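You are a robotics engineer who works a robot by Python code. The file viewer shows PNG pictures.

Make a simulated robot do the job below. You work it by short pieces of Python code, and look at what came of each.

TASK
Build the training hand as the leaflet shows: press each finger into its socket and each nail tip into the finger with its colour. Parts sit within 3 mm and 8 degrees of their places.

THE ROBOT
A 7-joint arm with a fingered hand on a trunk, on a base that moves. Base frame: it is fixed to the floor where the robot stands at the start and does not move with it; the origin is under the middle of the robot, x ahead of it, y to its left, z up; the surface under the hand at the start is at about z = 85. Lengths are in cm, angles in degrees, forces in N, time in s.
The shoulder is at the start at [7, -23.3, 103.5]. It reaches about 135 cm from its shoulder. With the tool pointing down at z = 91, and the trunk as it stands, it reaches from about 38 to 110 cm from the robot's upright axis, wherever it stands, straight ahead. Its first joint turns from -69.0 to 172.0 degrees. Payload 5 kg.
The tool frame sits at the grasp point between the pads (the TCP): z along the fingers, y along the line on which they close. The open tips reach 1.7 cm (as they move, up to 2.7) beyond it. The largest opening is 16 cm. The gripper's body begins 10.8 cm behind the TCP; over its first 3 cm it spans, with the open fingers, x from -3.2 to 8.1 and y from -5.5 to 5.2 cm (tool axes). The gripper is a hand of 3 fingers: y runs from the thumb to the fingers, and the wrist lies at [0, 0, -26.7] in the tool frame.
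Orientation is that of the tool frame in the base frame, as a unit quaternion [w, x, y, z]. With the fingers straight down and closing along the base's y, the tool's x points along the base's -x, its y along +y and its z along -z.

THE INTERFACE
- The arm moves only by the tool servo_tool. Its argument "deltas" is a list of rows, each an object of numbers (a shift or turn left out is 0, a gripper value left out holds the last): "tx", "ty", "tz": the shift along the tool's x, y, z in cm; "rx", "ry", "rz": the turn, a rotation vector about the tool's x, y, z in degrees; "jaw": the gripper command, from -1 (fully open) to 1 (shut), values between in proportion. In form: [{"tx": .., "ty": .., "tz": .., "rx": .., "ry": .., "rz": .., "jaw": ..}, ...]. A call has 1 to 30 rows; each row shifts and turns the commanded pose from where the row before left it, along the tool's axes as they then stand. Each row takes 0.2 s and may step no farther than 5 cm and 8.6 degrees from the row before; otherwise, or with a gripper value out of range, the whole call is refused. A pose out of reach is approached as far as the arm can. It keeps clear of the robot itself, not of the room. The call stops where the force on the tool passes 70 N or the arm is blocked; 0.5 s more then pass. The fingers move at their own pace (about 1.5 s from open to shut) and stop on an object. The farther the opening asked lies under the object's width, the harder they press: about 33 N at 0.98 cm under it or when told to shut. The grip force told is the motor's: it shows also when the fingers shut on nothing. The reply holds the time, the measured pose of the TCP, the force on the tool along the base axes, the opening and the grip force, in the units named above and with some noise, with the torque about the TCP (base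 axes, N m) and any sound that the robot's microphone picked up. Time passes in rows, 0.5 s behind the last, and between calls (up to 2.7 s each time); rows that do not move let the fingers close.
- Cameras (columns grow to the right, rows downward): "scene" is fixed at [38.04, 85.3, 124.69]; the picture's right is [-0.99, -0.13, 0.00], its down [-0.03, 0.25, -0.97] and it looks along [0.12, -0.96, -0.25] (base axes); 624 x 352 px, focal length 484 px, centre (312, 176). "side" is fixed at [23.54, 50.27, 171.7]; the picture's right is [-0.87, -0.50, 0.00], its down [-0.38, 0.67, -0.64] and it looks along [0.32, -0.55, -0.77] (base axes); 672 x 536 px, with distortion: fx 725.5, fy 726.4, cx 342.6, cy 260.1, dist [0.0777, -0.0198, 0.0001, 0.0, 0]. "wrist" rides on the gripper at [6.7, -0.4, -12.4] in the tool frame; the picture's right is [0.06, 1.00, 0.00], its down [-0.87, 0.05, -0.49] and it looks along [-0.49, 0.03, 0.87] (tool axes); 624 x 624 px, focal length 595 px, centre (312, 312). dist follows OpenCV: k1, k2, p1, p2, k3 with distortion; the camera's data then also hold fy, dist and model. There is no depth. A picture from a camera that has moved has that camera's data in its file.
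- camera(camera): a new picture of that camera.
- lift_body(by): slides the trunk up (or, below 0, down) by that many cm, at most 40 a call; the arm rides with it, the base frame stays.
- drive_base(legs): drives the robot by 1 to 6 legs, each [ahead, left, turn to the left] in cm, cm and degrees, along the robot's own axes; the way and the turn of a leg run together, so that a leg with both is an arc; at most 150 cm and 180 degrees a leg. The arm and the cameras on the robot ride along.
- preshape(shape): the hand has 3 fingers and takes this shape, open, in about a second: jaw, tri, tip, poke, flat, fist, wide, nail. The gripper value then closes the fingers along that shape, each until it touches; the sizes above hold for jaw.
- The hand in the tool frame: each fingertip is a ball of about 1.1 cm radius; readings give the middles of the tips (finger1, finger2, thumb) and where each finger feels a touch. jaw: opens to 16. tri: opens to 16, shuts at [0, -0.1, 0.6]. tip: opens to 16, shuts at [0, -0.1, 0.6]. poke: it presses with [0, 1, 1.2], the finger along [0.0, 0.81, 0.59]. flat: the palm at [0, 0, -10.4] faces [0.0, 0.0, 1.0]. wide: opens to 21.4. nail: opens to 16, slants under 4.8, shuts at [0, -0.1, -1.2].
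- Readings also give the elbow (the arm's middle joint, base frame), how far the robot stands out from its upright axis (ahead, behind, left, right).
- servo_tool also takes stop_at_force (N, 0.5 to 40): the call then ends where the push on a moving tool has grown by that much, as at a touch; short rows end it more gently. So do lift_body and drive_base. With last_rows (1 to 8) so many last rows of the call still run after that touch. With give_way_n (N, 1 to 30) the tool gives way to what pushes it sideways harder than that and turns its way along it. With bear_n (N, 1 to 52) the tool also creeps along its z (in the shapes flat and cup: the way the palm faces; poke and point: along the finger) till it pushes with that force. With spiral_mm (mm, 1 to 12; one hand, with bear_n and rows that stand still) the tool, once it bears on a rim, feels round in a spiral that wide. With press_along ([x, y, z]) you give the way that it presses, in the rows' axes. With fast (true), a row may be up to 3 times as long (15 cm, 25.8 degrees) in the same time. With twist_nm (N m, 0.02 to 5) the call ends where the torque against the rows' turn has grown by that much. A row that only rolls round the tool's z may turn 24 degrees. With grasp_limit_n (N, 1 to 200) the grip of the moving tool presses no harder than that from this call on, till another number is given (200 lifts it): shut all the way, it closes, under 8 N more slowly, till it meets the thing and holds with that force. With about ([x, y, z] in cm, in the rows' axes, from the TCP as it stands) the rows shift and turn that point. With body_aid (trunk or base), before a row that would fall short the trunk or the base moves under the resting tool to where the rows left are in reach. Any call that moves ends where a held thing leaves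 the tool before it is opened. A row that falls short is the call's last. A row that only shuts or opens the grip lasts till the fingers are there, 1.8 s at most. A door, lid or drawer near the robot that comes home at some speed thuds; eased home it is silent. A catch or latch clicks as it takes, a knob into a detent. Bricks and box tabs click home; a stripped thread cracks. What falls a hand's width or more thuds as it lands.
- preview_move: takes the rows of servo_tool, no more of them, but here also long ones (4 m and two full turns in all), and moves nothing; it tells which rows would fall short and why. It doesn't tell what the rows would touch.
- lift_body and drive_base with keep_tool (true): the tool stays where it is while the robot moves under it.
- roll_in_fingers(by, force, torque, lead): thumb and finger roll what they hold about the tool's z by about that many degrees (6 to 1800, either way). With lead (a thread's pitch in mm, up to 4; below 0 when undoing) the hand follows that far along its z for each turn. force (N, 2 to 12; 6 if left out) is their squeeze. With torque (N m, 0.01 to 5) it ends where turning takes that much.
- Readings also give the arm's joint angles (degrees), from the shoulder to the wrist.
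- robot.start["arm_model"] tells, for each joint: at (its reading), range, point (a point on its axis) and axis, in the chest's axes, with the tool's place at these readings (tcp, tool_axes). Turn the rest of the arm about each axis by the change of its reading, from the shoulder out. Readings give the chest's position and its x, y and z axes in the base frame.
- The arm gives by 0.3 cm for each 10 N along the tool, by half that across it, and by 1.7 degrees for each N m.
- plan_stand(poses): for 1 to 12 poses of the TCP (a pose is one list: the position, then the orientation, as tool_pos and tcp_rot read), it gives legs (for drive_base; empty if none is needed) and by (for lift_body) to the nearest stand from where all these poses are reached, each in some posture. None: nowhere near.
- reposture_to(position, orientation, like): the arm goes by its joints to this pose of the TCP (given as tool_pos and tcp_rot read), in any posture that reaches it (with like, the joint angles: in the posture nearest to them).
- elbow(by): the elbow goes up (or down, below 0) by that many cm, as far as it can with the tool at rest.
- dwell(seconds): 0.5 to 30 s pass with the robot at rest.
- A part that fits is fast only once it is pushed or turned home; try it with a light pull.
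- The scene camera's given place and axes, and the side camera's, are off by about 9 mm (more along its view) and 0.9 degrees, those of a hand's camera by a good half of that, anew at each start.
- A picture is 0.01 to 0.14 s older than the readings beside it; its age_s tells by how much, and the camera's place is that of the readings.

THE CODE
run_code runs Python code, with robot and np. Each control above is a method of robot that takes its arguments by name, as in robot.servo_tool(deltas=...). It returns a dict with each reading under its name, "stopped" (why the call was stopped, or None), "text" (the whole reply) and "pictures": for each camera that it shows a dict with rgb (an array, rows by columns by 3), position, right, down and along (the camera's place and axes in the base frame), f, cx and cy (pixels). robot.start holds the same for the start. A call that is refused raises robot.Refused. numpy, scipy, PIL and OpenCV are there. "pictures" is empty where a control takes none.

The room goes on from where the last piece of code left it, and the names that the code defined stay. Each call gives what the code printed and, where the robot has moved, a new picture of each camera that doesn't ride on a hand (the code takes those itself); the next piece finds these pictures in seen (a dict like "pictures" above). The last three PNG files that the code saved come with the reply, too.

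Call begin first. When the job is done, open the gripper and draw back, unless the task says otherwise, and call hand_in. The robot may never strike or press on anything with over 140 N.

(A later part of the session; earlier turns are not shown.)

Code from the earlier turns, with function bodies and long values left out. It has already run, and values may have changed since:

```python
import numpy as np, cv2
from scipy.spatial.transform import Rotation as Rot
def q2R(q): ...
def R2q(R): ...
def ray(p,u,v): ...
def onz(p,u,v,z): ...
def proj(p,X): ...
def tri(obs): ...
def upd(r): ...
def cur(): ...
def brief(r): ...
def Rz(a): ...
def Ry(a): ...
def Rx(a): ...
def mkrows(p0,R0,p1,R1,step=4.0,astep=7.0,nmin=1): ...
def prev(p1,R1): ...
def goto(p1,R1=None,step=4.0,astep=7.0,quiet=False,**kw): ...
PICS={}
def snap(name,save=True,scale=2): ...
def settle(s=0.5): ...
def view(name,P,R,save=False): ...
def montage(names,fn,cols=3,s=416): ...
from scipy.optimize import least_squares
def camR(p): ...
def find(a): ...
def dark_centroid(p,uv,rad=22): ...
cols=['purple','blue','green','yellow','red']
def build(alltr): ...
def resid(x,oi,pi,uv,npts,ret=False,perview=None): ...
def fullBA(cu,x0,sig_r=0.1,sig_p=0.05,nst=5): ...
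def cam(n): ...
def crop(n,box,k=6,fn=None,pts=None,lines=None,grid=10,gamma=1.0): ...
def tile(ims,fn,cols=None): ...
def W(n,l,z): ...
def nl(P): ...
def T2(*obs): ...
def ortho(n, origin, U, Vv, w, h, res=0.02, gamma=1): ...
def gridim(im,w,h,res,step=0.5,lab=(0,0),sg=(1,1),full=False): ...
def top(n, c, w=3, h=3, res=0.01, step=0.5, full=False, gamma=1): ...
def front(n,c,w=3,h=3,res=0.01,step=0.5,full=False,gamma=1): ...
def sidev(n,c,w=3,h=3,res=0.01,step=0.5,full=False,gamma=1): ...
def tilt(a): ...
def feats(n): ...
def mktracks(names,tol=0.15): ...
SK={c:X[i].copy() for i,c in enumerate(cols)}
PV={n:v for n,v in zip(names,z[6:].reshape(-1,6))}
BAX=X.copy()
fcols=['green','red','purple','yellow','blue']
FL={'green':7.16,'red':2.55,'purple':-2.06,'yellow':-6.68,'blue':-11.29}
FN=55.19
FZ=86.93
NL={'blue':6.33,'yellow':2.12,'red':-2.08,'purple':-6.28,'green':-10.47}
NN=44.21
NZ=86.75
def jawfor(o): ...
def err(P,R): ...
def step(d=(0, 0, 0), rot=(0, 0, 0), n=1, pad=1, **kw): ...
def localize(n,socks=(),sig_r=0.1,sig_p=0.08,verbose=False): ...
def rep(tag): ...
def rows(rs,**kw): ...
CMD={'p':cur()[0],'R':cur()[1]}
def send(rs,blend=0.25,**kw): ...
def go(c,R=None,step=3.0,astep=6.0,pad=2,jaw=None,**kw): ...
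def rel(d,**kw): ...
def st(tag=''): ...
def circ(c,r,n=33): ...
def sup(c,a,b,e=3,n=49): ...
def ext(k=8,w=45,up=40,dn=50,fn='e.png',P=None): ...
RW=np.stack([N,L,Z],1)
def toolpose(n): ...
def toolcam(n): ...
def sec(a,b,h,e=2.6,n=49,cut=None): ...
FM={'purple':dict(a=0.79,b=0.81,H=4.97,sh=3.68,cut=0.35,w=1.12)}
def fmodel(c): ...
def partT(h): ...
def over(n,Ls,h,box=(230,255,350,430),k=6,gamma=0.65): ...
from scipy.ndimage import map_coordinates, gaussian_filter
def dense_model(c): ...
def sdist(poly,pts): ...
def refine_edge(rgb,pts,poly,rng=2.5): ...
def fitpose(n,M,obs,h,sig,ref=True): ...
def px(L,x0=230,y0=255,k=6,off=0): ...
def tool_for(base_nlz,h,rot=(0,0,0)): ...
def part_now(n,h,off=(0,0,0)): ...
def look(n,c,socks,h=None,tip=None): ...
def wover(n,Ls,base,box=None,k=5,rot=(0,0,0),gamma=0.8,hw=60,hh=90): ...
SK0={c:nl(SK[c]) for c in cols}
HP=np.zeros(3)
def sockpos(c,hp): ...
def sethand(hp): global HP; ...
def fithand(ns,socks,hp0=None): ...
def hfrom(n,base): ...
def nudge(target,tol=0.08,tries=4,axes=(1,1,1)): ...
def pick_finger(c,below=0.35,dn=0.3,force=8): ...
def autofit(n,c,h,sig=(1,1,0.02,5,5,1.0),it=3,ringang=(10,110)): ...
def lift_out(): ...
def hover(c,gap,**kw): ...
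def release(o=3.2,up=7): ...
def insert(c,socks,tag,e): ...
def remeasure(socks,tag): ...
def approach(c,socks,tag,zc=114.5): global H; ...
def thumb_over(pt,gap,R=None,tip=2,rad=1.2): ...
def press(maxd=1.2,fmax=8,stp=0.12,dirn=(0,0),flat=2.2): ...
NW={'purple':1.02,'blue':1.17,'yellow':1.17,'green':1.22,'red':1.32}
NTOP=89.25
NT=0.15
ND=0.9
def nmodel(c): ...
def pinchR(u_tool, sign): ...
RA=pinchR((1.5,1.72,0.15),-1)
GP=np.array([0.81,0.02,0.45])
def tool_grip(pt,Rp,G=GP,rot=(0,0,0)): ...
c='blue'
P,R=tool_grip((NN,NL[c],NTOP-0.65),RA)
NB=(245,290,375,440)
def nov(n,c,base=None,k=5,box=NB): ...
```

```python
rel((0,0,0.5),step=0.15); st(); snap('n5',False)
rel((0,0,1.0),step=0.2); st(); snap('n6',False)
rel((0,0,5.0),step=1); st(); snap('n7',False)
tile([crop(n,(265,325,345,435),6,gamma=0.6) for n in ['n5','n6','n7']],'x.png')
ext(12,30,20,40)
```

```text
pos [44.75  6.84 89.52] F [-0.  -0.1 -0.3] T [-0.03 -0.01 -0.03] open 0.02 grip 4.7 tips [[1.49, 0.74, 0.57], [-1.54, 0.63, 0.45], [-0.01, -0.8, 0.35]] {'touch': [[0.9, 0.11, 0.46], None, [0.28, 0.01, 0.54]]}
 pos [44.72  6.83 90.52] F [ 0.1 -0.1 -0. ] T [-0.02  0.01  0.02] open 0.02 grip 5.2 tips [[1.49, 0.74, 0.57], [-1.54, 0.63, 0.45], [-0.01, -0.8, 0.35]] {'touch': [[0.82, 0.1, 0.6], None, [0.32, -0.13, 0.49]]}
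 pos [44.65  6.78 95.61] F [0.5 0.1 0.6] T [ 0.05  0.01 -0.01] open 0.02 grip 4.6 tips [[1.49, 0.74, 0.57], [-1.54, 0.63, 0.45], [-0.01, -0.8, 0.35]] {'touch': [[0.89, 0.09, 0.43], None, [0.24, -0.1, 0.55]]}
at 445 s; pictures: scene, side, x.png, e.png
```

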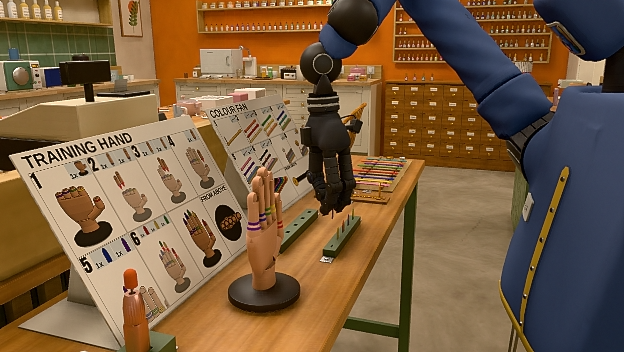

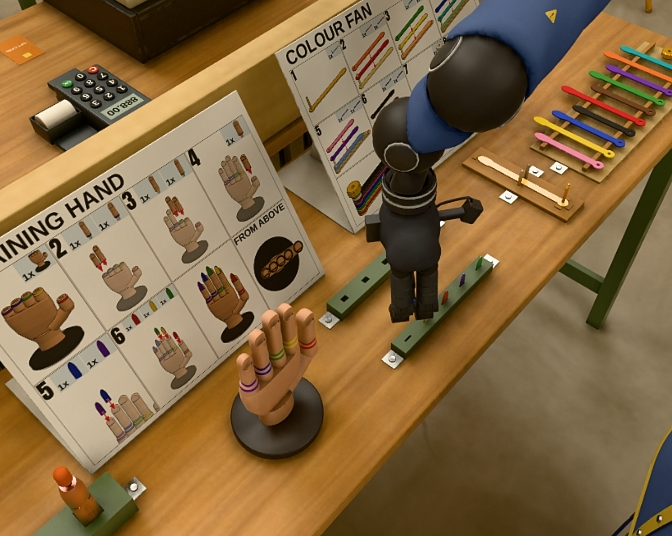

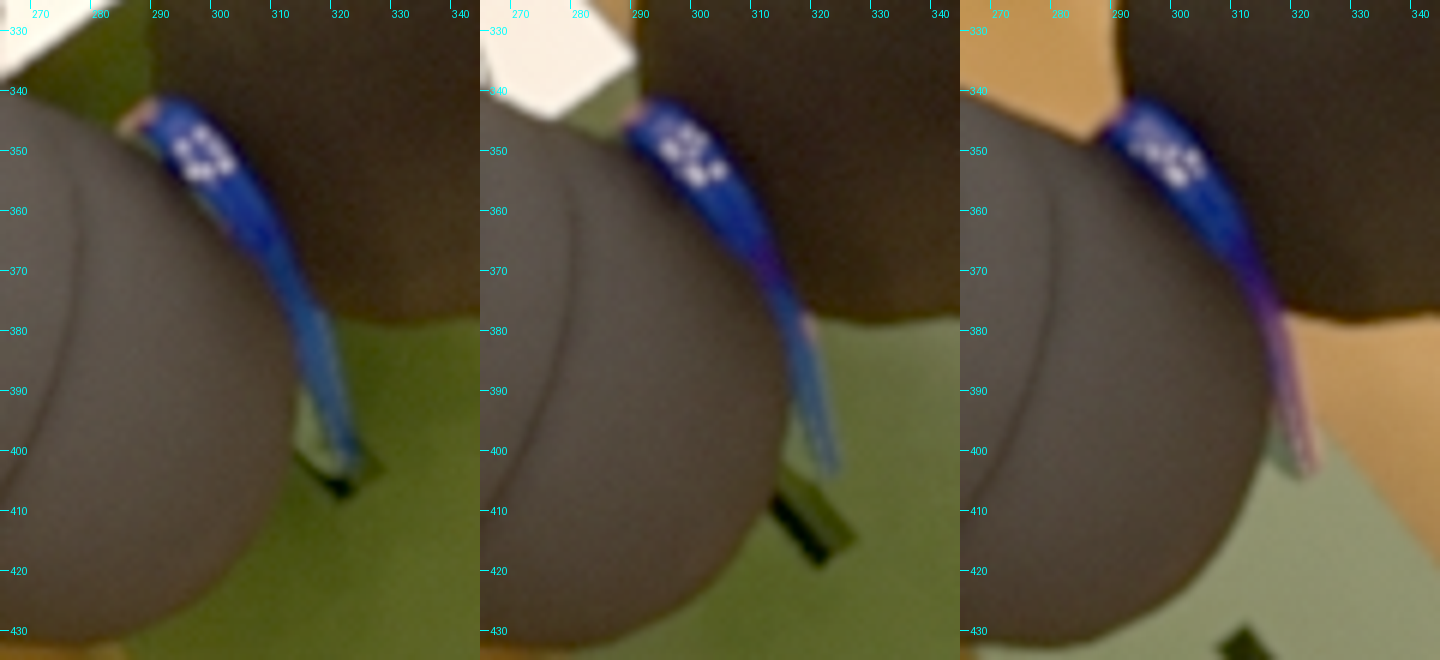

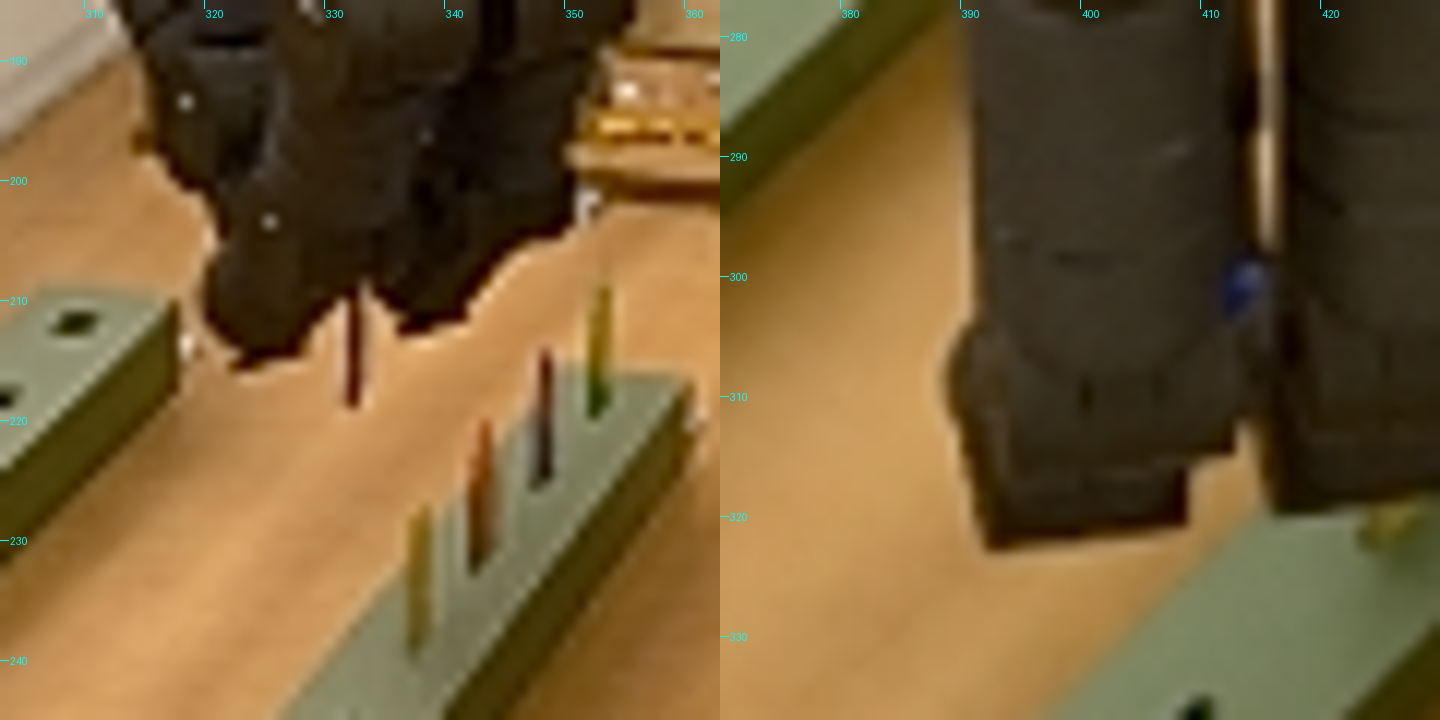

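```python
def blob(rgb,uv,rad=4):
    u,v=int(round(uv[0])),int(round(uv[1])); g=rgb.astype(float)@[0.35,0.55,0.1]
    w=g[v-rad:v+rad+1,u-rad:u+rad+1]; j,i=np.unravel_index(gaussian_filter(w,0.7).argmin(),w.shape); u,v=u-rad+i,v-rad+j
    r=rad; w=g[v-r:v+r+1,u-r:u+r+1]; thr=(w.min()+np.percentile(w,80))/2+0.15*(np.percentile(w,80)-w.min())
    m=np.clip(thr-w,0,None); from scipy.ndimage import label
    lab,_=label(m>0); m=m*(lab==lab[r,r]); m=np.minimum(m,0.6*m.max()); yy,xx=np.mgrid[-r:r+1,-r:r+1]
    return np.array([u+0.5+(m*xx).sum()/m.sum(),v+0.5+(m*yy).sum()/m.sum()])
FIX={}
def fixcam(c,x,rgb=None):
    p=dict(robot.start['pictures'][c]); R=camR(p)@Rot.from_rotvec(x[:3],degrees=True).as_matrix()
    p.update(position=p['position']+x[3:6],right=R[:,0],down=R[:,1],along=R[:,2])
    if rgb is not None: p['rgb']=rgb
    return p
init={'scene':([(251.3,223.3),(257.5,214.8),(263.5,209),(269.3,206.4),None],[(287.6,232),(295.6,224.8),(302.3,218.2),(309,212),None]),
      'side':([(246,376.5),(261,361),(274.5,346.5),(289,336.5),(309.5,338.5)],[(345,298),(365,279),(385,261),(405,244),(424.5,227)])}
cur_img={'scene':PICS['scene']['rgb'],'side':PICS['side']['rgb']}
ims=[]
for cn in ['scene','side']:
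    X_=[];U_=[]
    for k,uv in zip(cols,init[cn][0]):
        if uv: X_.append(W(*SK0[k])); U_.append(blob(robot.start['pictures'][cn]['rgb'],uv,3 if cn=='scene' else 5))
    for k,uv in zip(fcols,init[cn][1]):
        if uv and not (cn=='side' and k in('yellow','blue','purple')): X_.append(W(FN,FL[k],FZ)); U_.append(blob(cur_img[cn],uv,3 if cn=='scene' else 5))
    X_=np.array(X_);U_=np.array(U_)
    s=least_squares(lambda x:np.r_[((proj(fixcam(cn,x),X_)-U_)/0.2).ravel(),x[:3]/0.7,x[3:]/0.7],np.zeros(6),loss='soft_l1')
    FIX[cn]=s.x; print(cn,np.round(s.x,2),np.round(s.fun[:-6]*0.2,2))
pts=[W(NN,NL[k],zz) for k in NL for zz in (NZ,NTOP)]+list(BAX[5:13])
tile([crop(fixcam('scene',FIX['scene'],cur_img['scene']),(300,195,370,265),10,pts=pts),crop(fixcam('side',FIX['side'],cur_img['side']),(370,235,510,375),5,pts=pts)],'x.png')
```

```text
scene [-0.51 -2.06  7.5  -5.42  5.71  0.7 ] [-0.11  0.19 -1.8  -7.32  1.58 -3.22  3.37  0.28  0.02  1.77 -0.1   0.69
 -0.01 -0.11 -0.03 -1.02]
side [-0.21 -0.51  0.25  0.43 -0.92 -0.18] [ 0.02 -0.06 -0.02  0.05  0.    0.01  0.03 -0.03 -0.03 -0.01  0.05  0.05
 -0.05 -0.01]
at 445 s; pictures: x.png
```

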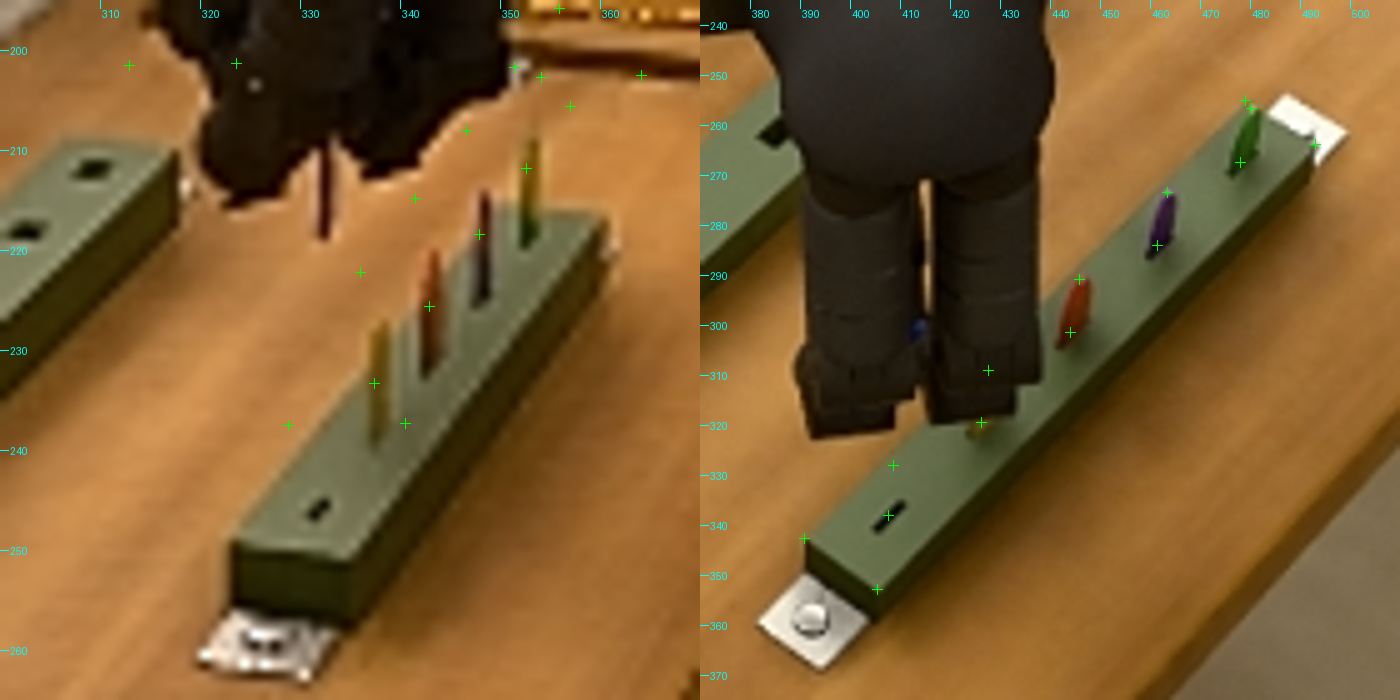

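```python
X_=[W(*SK0[k]) for k in cols[:4]]+[W(FN,FL[k],FZ) for k in fcols[1:]]+[W(NN,NL['blue'],NZ),BAX[10],BAX[9],BAX[11]]
U_=[(251.1,223.2),(257.6,214.8),(263.4,209.1),(269.3,206.4),(287.7,232.0),(295.6,224.7),(302.4,218.1),(309.0,211.9),(331.9,245.9),(323.1,249.3),(335.0,250.8),(360.5,216.6)]
X_=np.array(X_);U_=np.array(U_);cn='scene'
s=least_squares(lambda x:np.r_[((proj(fixcam(cn,x),X_)-U_)/0.2).ravel(),x[:3]/0.7,x[3:]/0.7],np.zeros(6),loss='soft_l1')
FIX[cn]=s.x; print(cn,np.round(s.x,2),np.round(s.fun[:-6]*0.2,2))
localize('n7',verbose=True)
def nailT(h,Rp):  # h: nail origin (rack-top level) in tool frame + rotvec about the PART axes
    return np.array(h[:3]),Rp@Rot.from_rotvec(h[3:],degrees=True).as_matrix()
def nailW(n,h,Rp,Ls):
    tp,tR=toolpose(n); p,R=nailT(h,Rp); return [tp+(p+l@R.T)@tR.T for l in Ls]
hn=np.r_[GP+RA@[0,0,-(2.5-0.65)],0,0,0]
Ls=nailW('n7',hn,RA,nmodel('blue'))
pts=[W(NN,NL[k],zz) for k in NL for zz in (NZ,NTOP)]
tile([crop(fixcam('scene',FIX['scene'],cur_img['scene']),(315,195,360,250),16,pts=pts,lines=Ls),crop(cam('n7'),(265,325,345,435),8,lines=Ls,gamma=0.6)],'x.png')
crop('s3',(55,200,165,265),12,'y.png')
```

```text
scene [-0.09  0.2   0.3  -0.57  0.78  0.07] [ 0.01 -0.03 -0.16 -0.08  0.13 -0.05  0.1   0.13 -0.09  0.06 -0.24  0.1
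  0.13 -0.03  0.16 -0.05  0.02  0.07 -0.5   0.16  0.13 -0.04 -0.03 -0.28]
at 445 s; pictures: x.png, y.png
```

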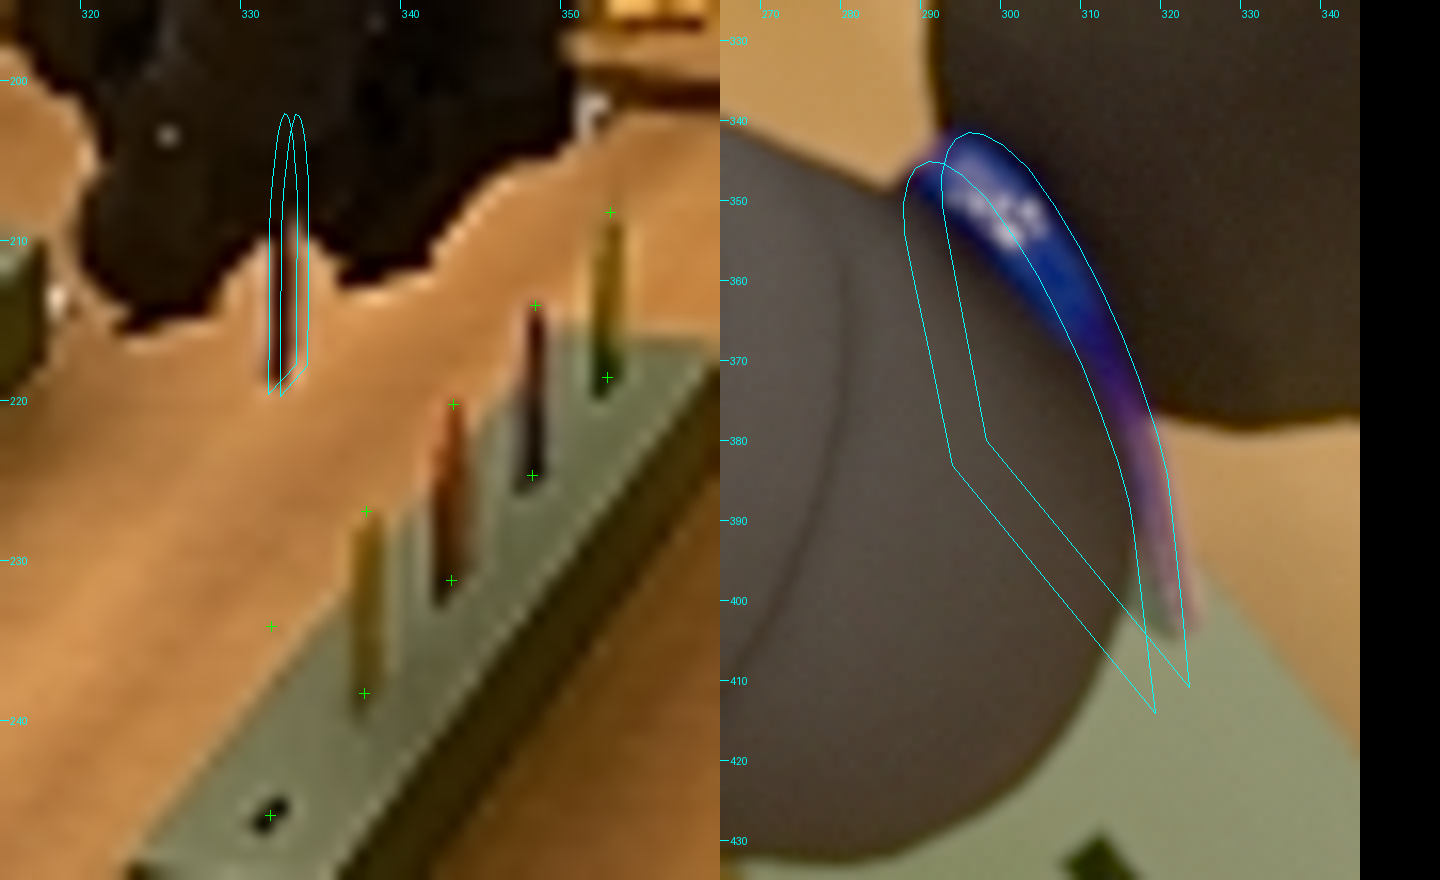

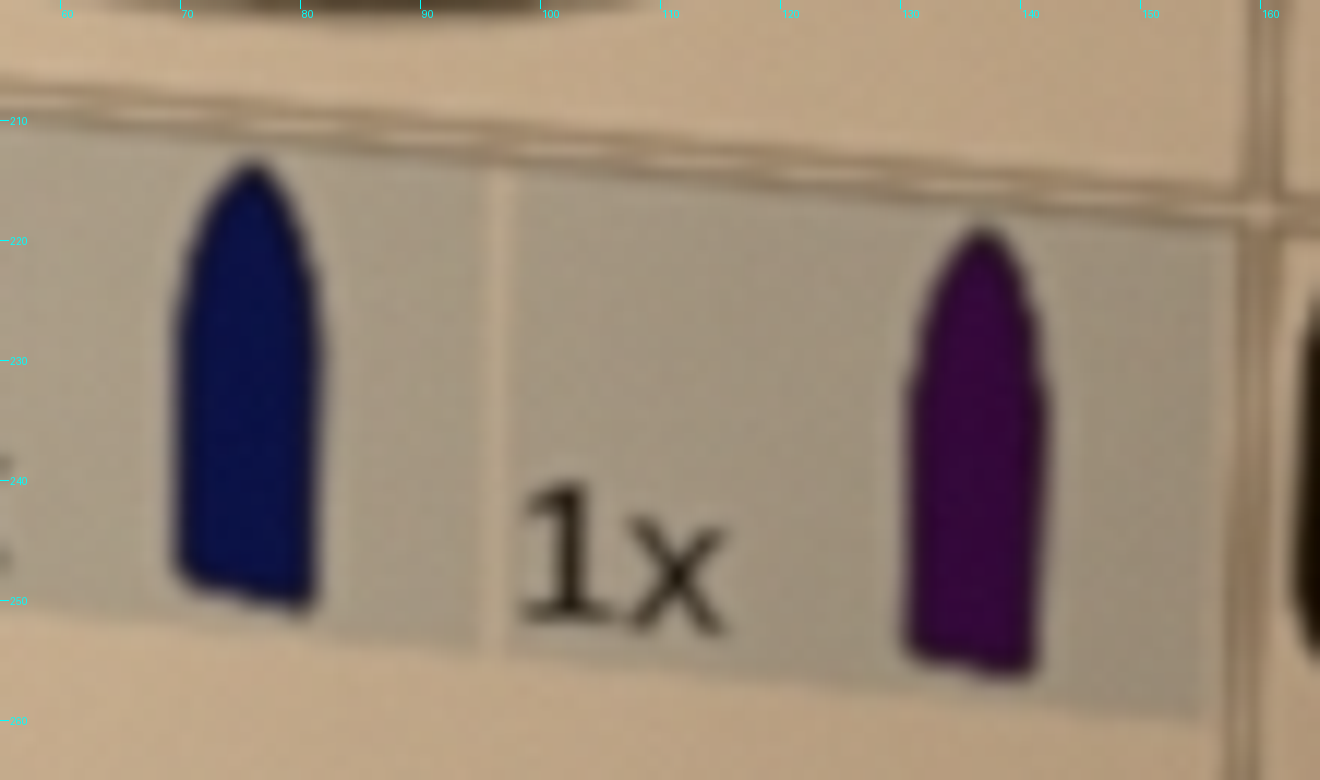

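```python
ND=0.8
def nmodel(c):
    w=NW[c]/2; zs=np.array([-ND,-ND+0.25,0,0.9,1.2,1.5,1.8,2.0,2.2,2.35,2.45,2.5]); f=np.array([1-0.08/w,1,1,1,0.99,0.93,0.81,0.70,0.55,0.39,0.21,0.0])
    th=np.r_[0.6,np.ones(len(zs)-1)]
    o=np.r_[np.c_[th,f*w,zs],np.c_[th,-f*w,zs][::-1]]; o=np.vstack([o,o[:1]])
    return [o*[s*NT/2,1,1] for s in (-1,1)]
def slotL(w,t): return [np.array([[t/2,w/2,0],[t/2,-w/2,0],[-t/2,-w/2,0],[-t/2,w/2,0],[t/2,w/2,0]])]
def hnail(G,Rp,ang,g=0.65):
    R=Rp@Rot.from_rotvec(ang,degrees=True).as_matrix(); return np.r_[np.array(G)+R@[0,0,-(2.5-g)],ang]
def nailover(n,c,h,Rp,box=(275,325,345,430),k=7,extra=None,gamma=0.6):
    Ls=nailW(n,h,Rp,nmodel(c))+(extra or [])
    return crop(cam(n),box,k,lines=Ls,gamma=gamma)
def fixpix(n,X,uv):
    # shift picture n's camera horizontally so that point X shows at uv
    p=cam(n); q=onz(p,*uv,X[2]); v=PV.get(n,np.zeros(6)).copy(); v[3:]+=X-q; PV[n]=v; return nl(X-q)
rs=[W(NN,NL[c],NZ)+l@RW.T for l in slotL(NW[c]+0.12,0.25)]
for n in ['n5','n6','n7']: PV.pop(n,None)
hn=hnail(GP+RA@[-0.02,0.0,0],RA,[0,-3.2,0])
tile([nailover(n,c,hn,RA,extra=rs,box=(275,325,345,445)) for n in ['n5','n6','n7']],'x.png')
for n in ['n5','n6']: print(nl(nailW(n,hn,RA,[np.array([[0,0,-ND]])])[0][0])-[NN,NL[c],NZ])
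```

```text
[-0.07915263  0.06510958 -0.42477238]
[ 0.11873635 -0.21200606  0.59596159]
at 445 s; pictures: x.png
```

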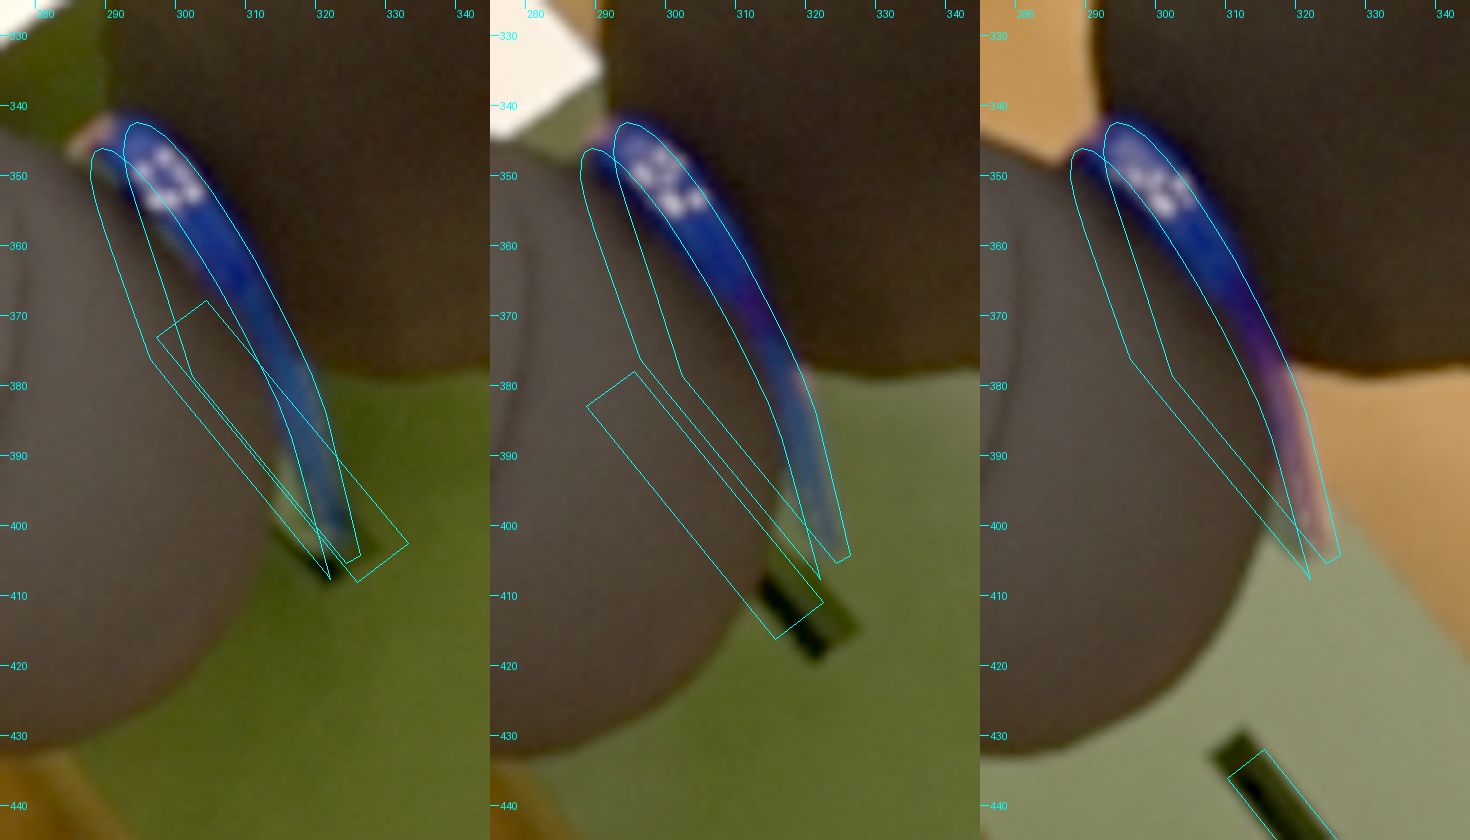

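```python
def slot(c): return nl(SK[c])+Rz(HP[2])@[-FM[c]['cut']-0.105,0,FM[c]['sh']]
def nail_tool(c,d,hn,Rp,rot=(0,0,0)):
    p,R=nailT(hn,Rp); foot=p+R@[0,0,-ND]
    Rw=RW@Rz(HP[2])@Rot.from_rotvec(rot,degrees=True).as_matrix(); Rt=Rw@R.T
    return nl(W(*(slot(c)+Rz(HP[2])@np.array(d,float)))-Rt@foot),Rt
def slotlines(c): return [W(*slot(c))+l@(RW@Rz(HP[2])).T for l in slotL(FM[c]['w'],0.21)]
def nlook(n,c,hn,Rp):
    snap(n,False); k=localize(n)
    f=nl(nailW(n,hn,Rp,[np.array([[0,0,-ND]])])[0][0]); e=Rz(-HP[2])@(f-slot(c))
    print(' ',n,'foot-slot',np.round(e,3),'nf',k and k[1],np.round(PV.get(n,np.zeros(6)),2)); return e
def ext2(n,c,hn,Rp,fn='e.png',k=18,lines=True):
    ims=[]
    for cn in ['scene','side']:
        p=fixcam(cn,FIX[cn],robot.camera(camera=cn)['pictures'][cn]['rgb']); PICS[cn]=p
        u,v=proj(p,W(*slot(c))); ims.append(crop(p,(u-18,v-26,u+18,v+14),k,gamma=0.8,lines=(nailW(n,hn,Rp,nmodel(c))+slotlines(c)) if lines else None))
    tile(ims,fn)
RP=RA
go(nl(CMD['p'])*[1,1,0]+[0,0,112])
P,R=nail_tool(c,(-0.15,0,3.5),hn,RP); go(P,R)
P,R=nail_tool(c,(-0.15,0,0.6),hn,RP); go(P,R,step=0.6,stop_at_force=2); st()
e=nlook('m0',c,hn,RP)
tile([crop('m0',(200,260,420,560),3,gamma=0.7),nailover('m0',c,hn,RP,extra=slotlines(c),box=(275,325,355,445)),crop('m0',(275,325,355,445),7,gamma=0.7)],'x.png')
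ext2('m0',c,hn,RP,lines=False)
```

```text
pos [ 49.73  27.78 108.24] F [0.4 0.2 0.1] T [-0.03 -0.02  0.  ] open 0.02 grip 4.7 tips [[1.49, 0.74, 0.57], [-1.54, 0.63, 0.45], [-0.01, -0.8, 0.35]] {'touch': [[0.95, 0.12, 0.5], None, [0.29, -0.11, 0.55]]}
  m0 foot-slot [-0.136 -0.01   0.68 ] nf 52 [ 0.   -0.02  0.05  0.03  0.04 -0.05]
at 451 s; pictures: scene, side, x.png, e.png
```

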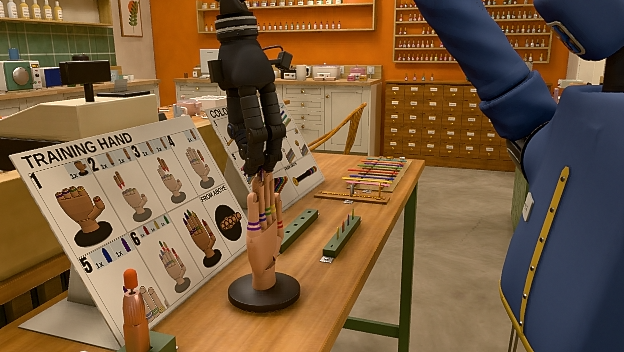

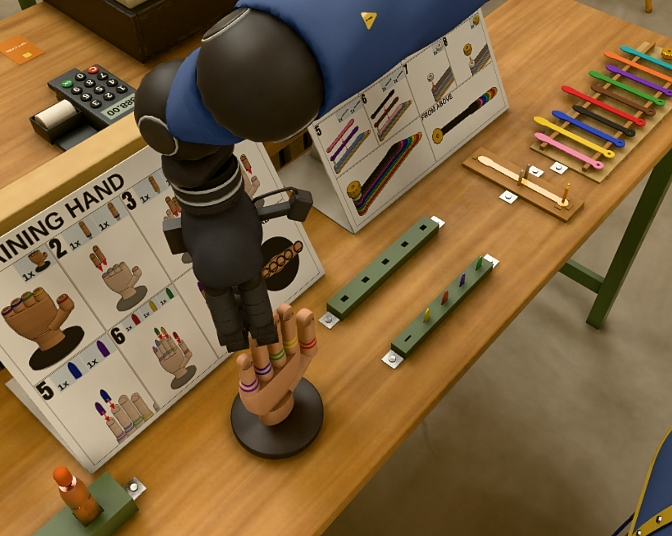

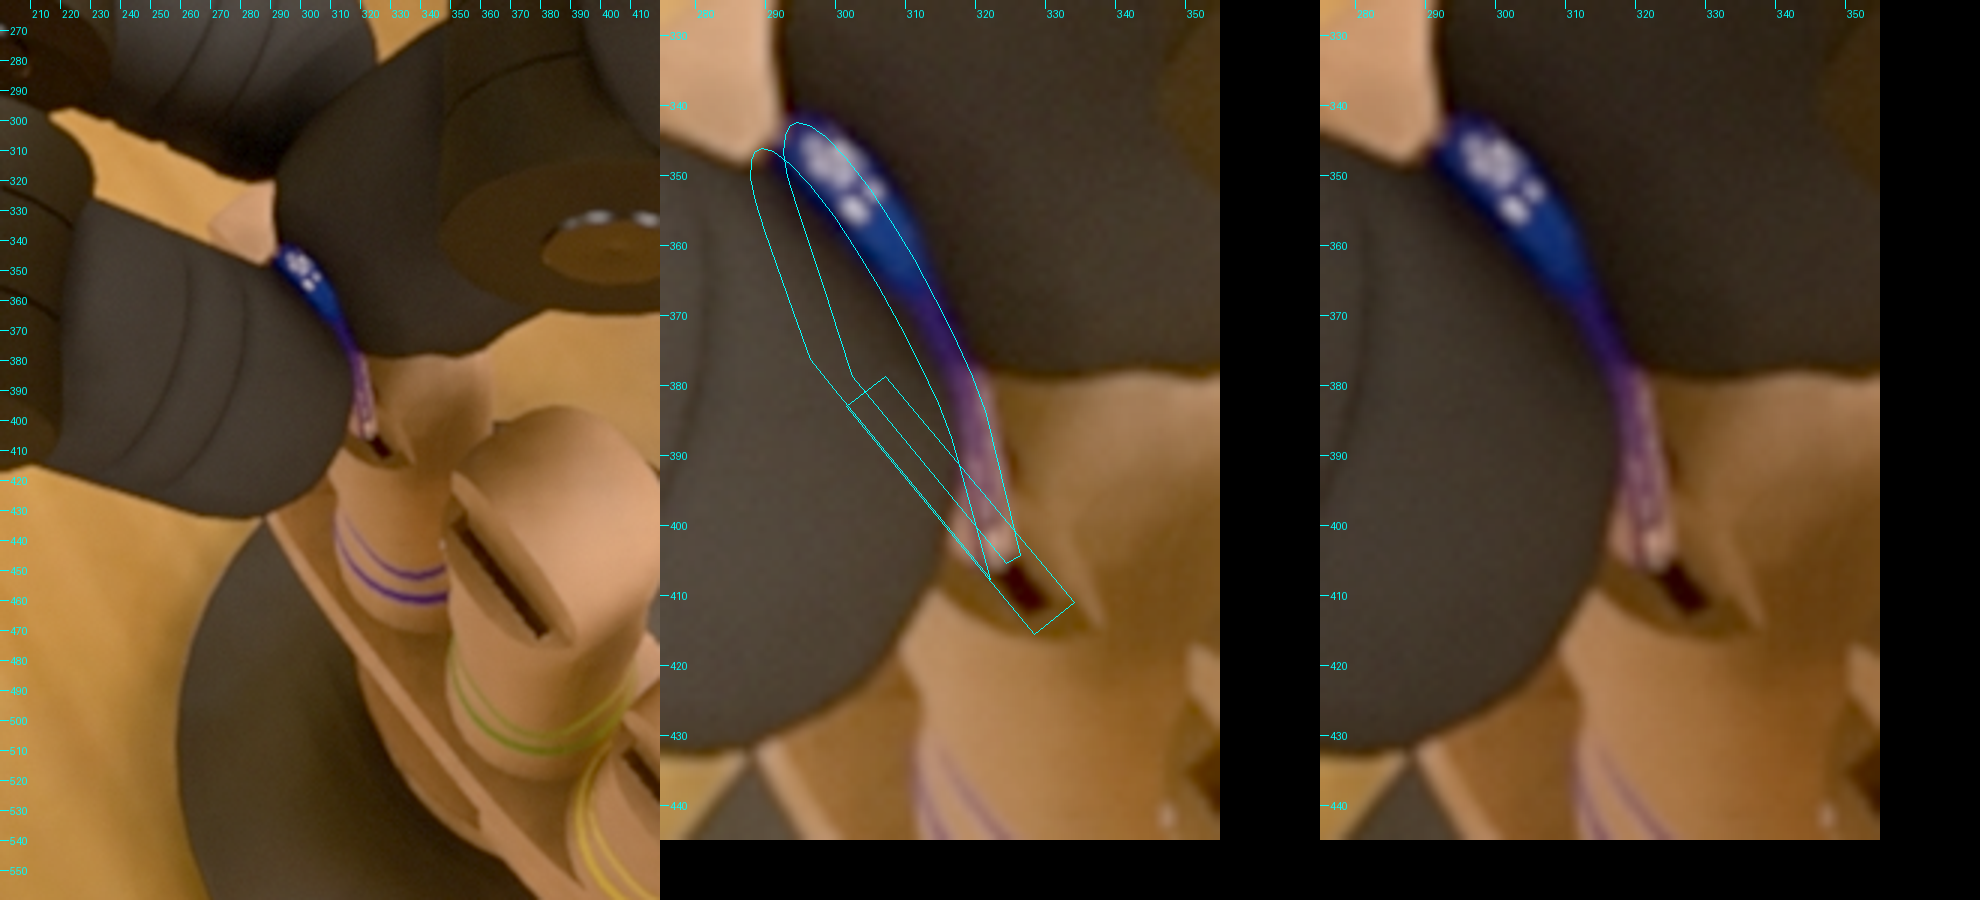

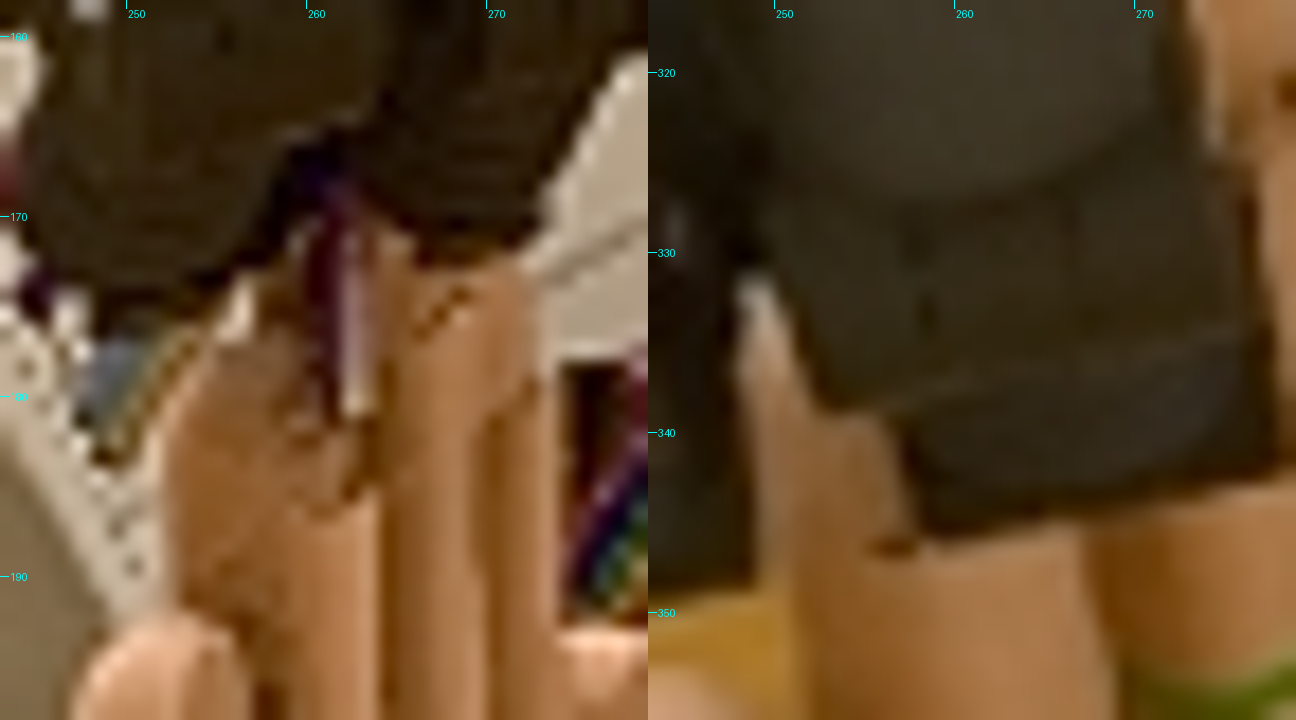

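```python
def hrel(d,**kw): return rel(Rz(HP[2])@np.array(d,float),**kw)
def nshow(ns,c,hn,Rp,box=(285,335,350,425),k=7):
    tile([nailover(n,c,hn,Rp,extra=slotlines(c),box=box,k=k) for n in ns]+[crop(ns[-1],box,k,gamma=0.7)],'x.png')
hrel((0.15,0.0,-0.48),step=0.2); st()
e=nlook('m1',c,hn,RP); nshow(['m0','m1'],c,hn,RP); ext2('m1',c,hn,RP,lines=False)
```

```text
pos [ 49.87  27.84 107.7 ] F [-0.1  0.5 -0. ] T [-0.    0.02 -0.02] open 0.02 grip 5.3 tips [[1.43, 0.62, 0.66], [-1.54, 0.63, 0.45], [-0.01, -0.8, 0.35]] {'touch': [[0.87, 0.03, 0.55], None, [0.4, -0.07, 0.51]]}
  m1 foot-slot [0.014 0.062 0.158] nf 49 [ 0.04  0.06  0.05  0.05 -0.02  0.1 ]
at 452 s; pictures: scene, side, x.png, e.png
```

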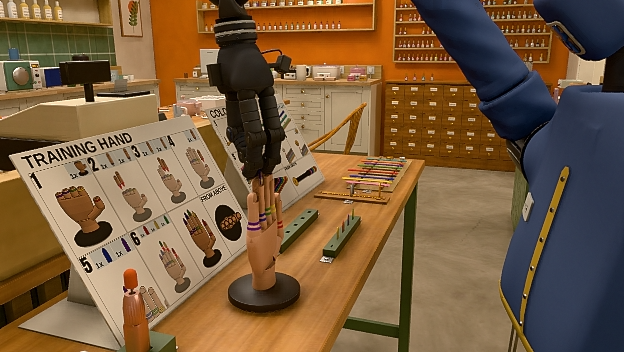

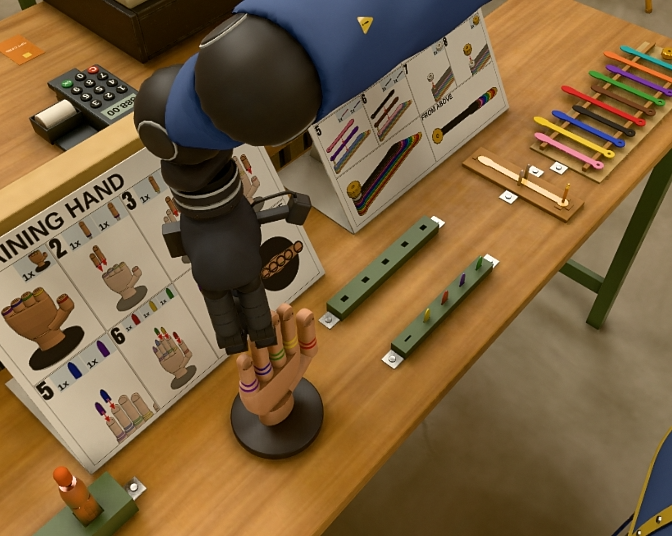

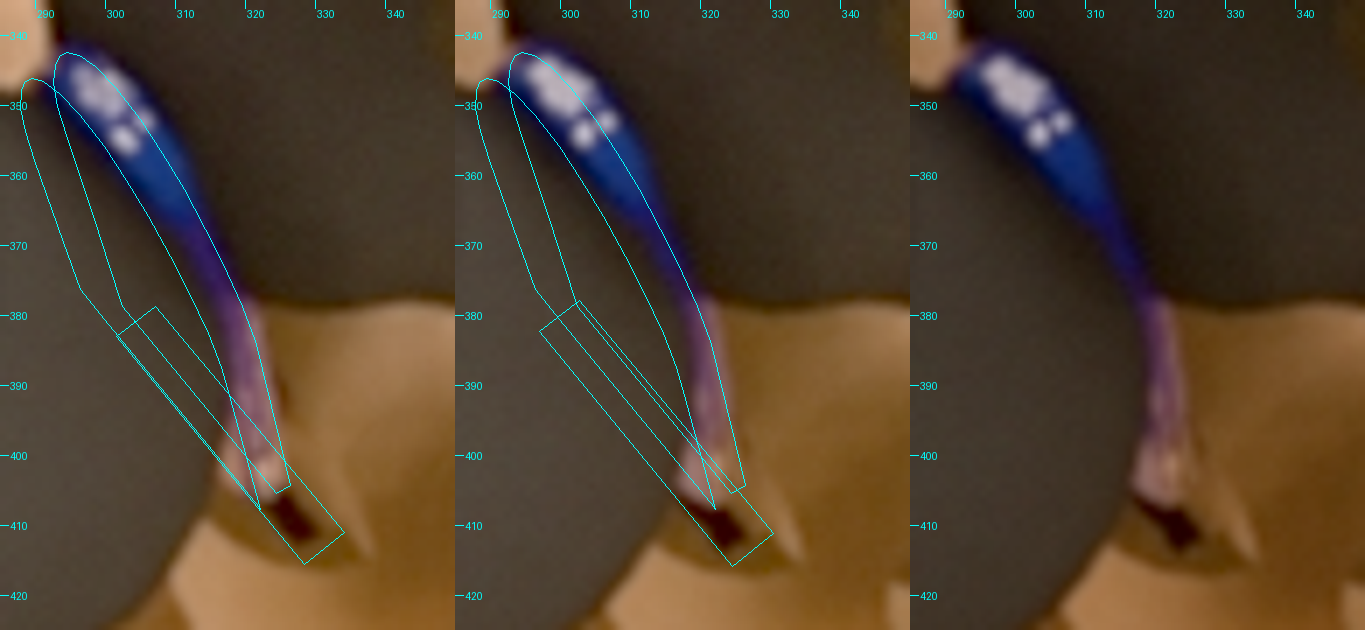

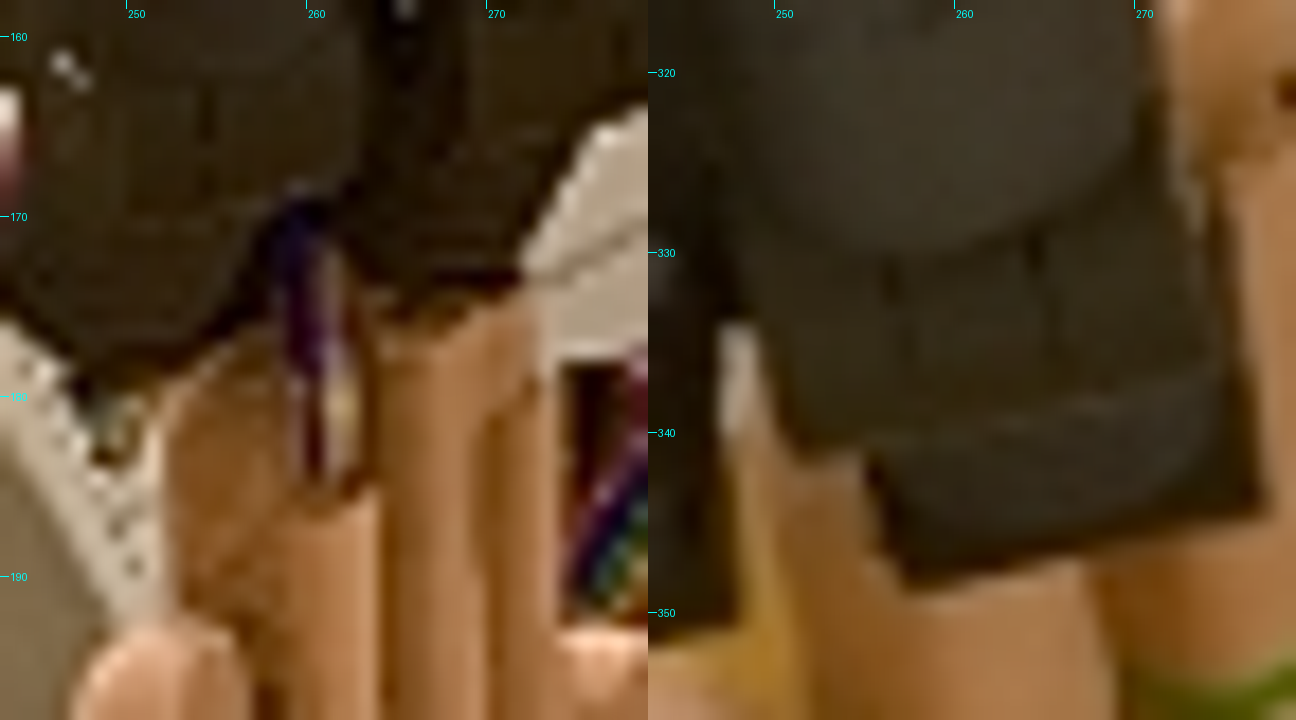

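```python
hrel((0.0,-0.04,-0.35),step=0.1,stop_at_force=2); st()
e=nlook('m2',c,hn,RP); nshow(['m1','m2'],c,hn,RP); ext2('m2',c,hn,RP,lines=False)
```

```text
STOP: stopped in row 5: the force on the tool changed by as much as was asked; the commanded pose now lies on the row's line, as far along as the tool got
 pos [ 50.01  27.83 107.45] F [ 0.  -0.6  0.2] T [0.   0.   0.01] open 0.02 grip 4.8 tips [[1.43, 0.62, 0.66], [-1.54, 0.63, 0.45], [-0.01, -0.8, 0.35]] {'touch': [[0.99, -0.08, 0.48], None, [0.45, -0.21, 0.62]], 'stopped in row 5': "the force on the tool changed by as much as was asked; the commanded pose now lies on the row's line, as far along as the tool got"}
  m2 foot-slot [ 0.071 -0.035 -0.071] nf 50 [ 0.04 -0.    0.    0.03  0.06  0.09]
at 454 s; pictures: scene, side, x.png, e.png
```

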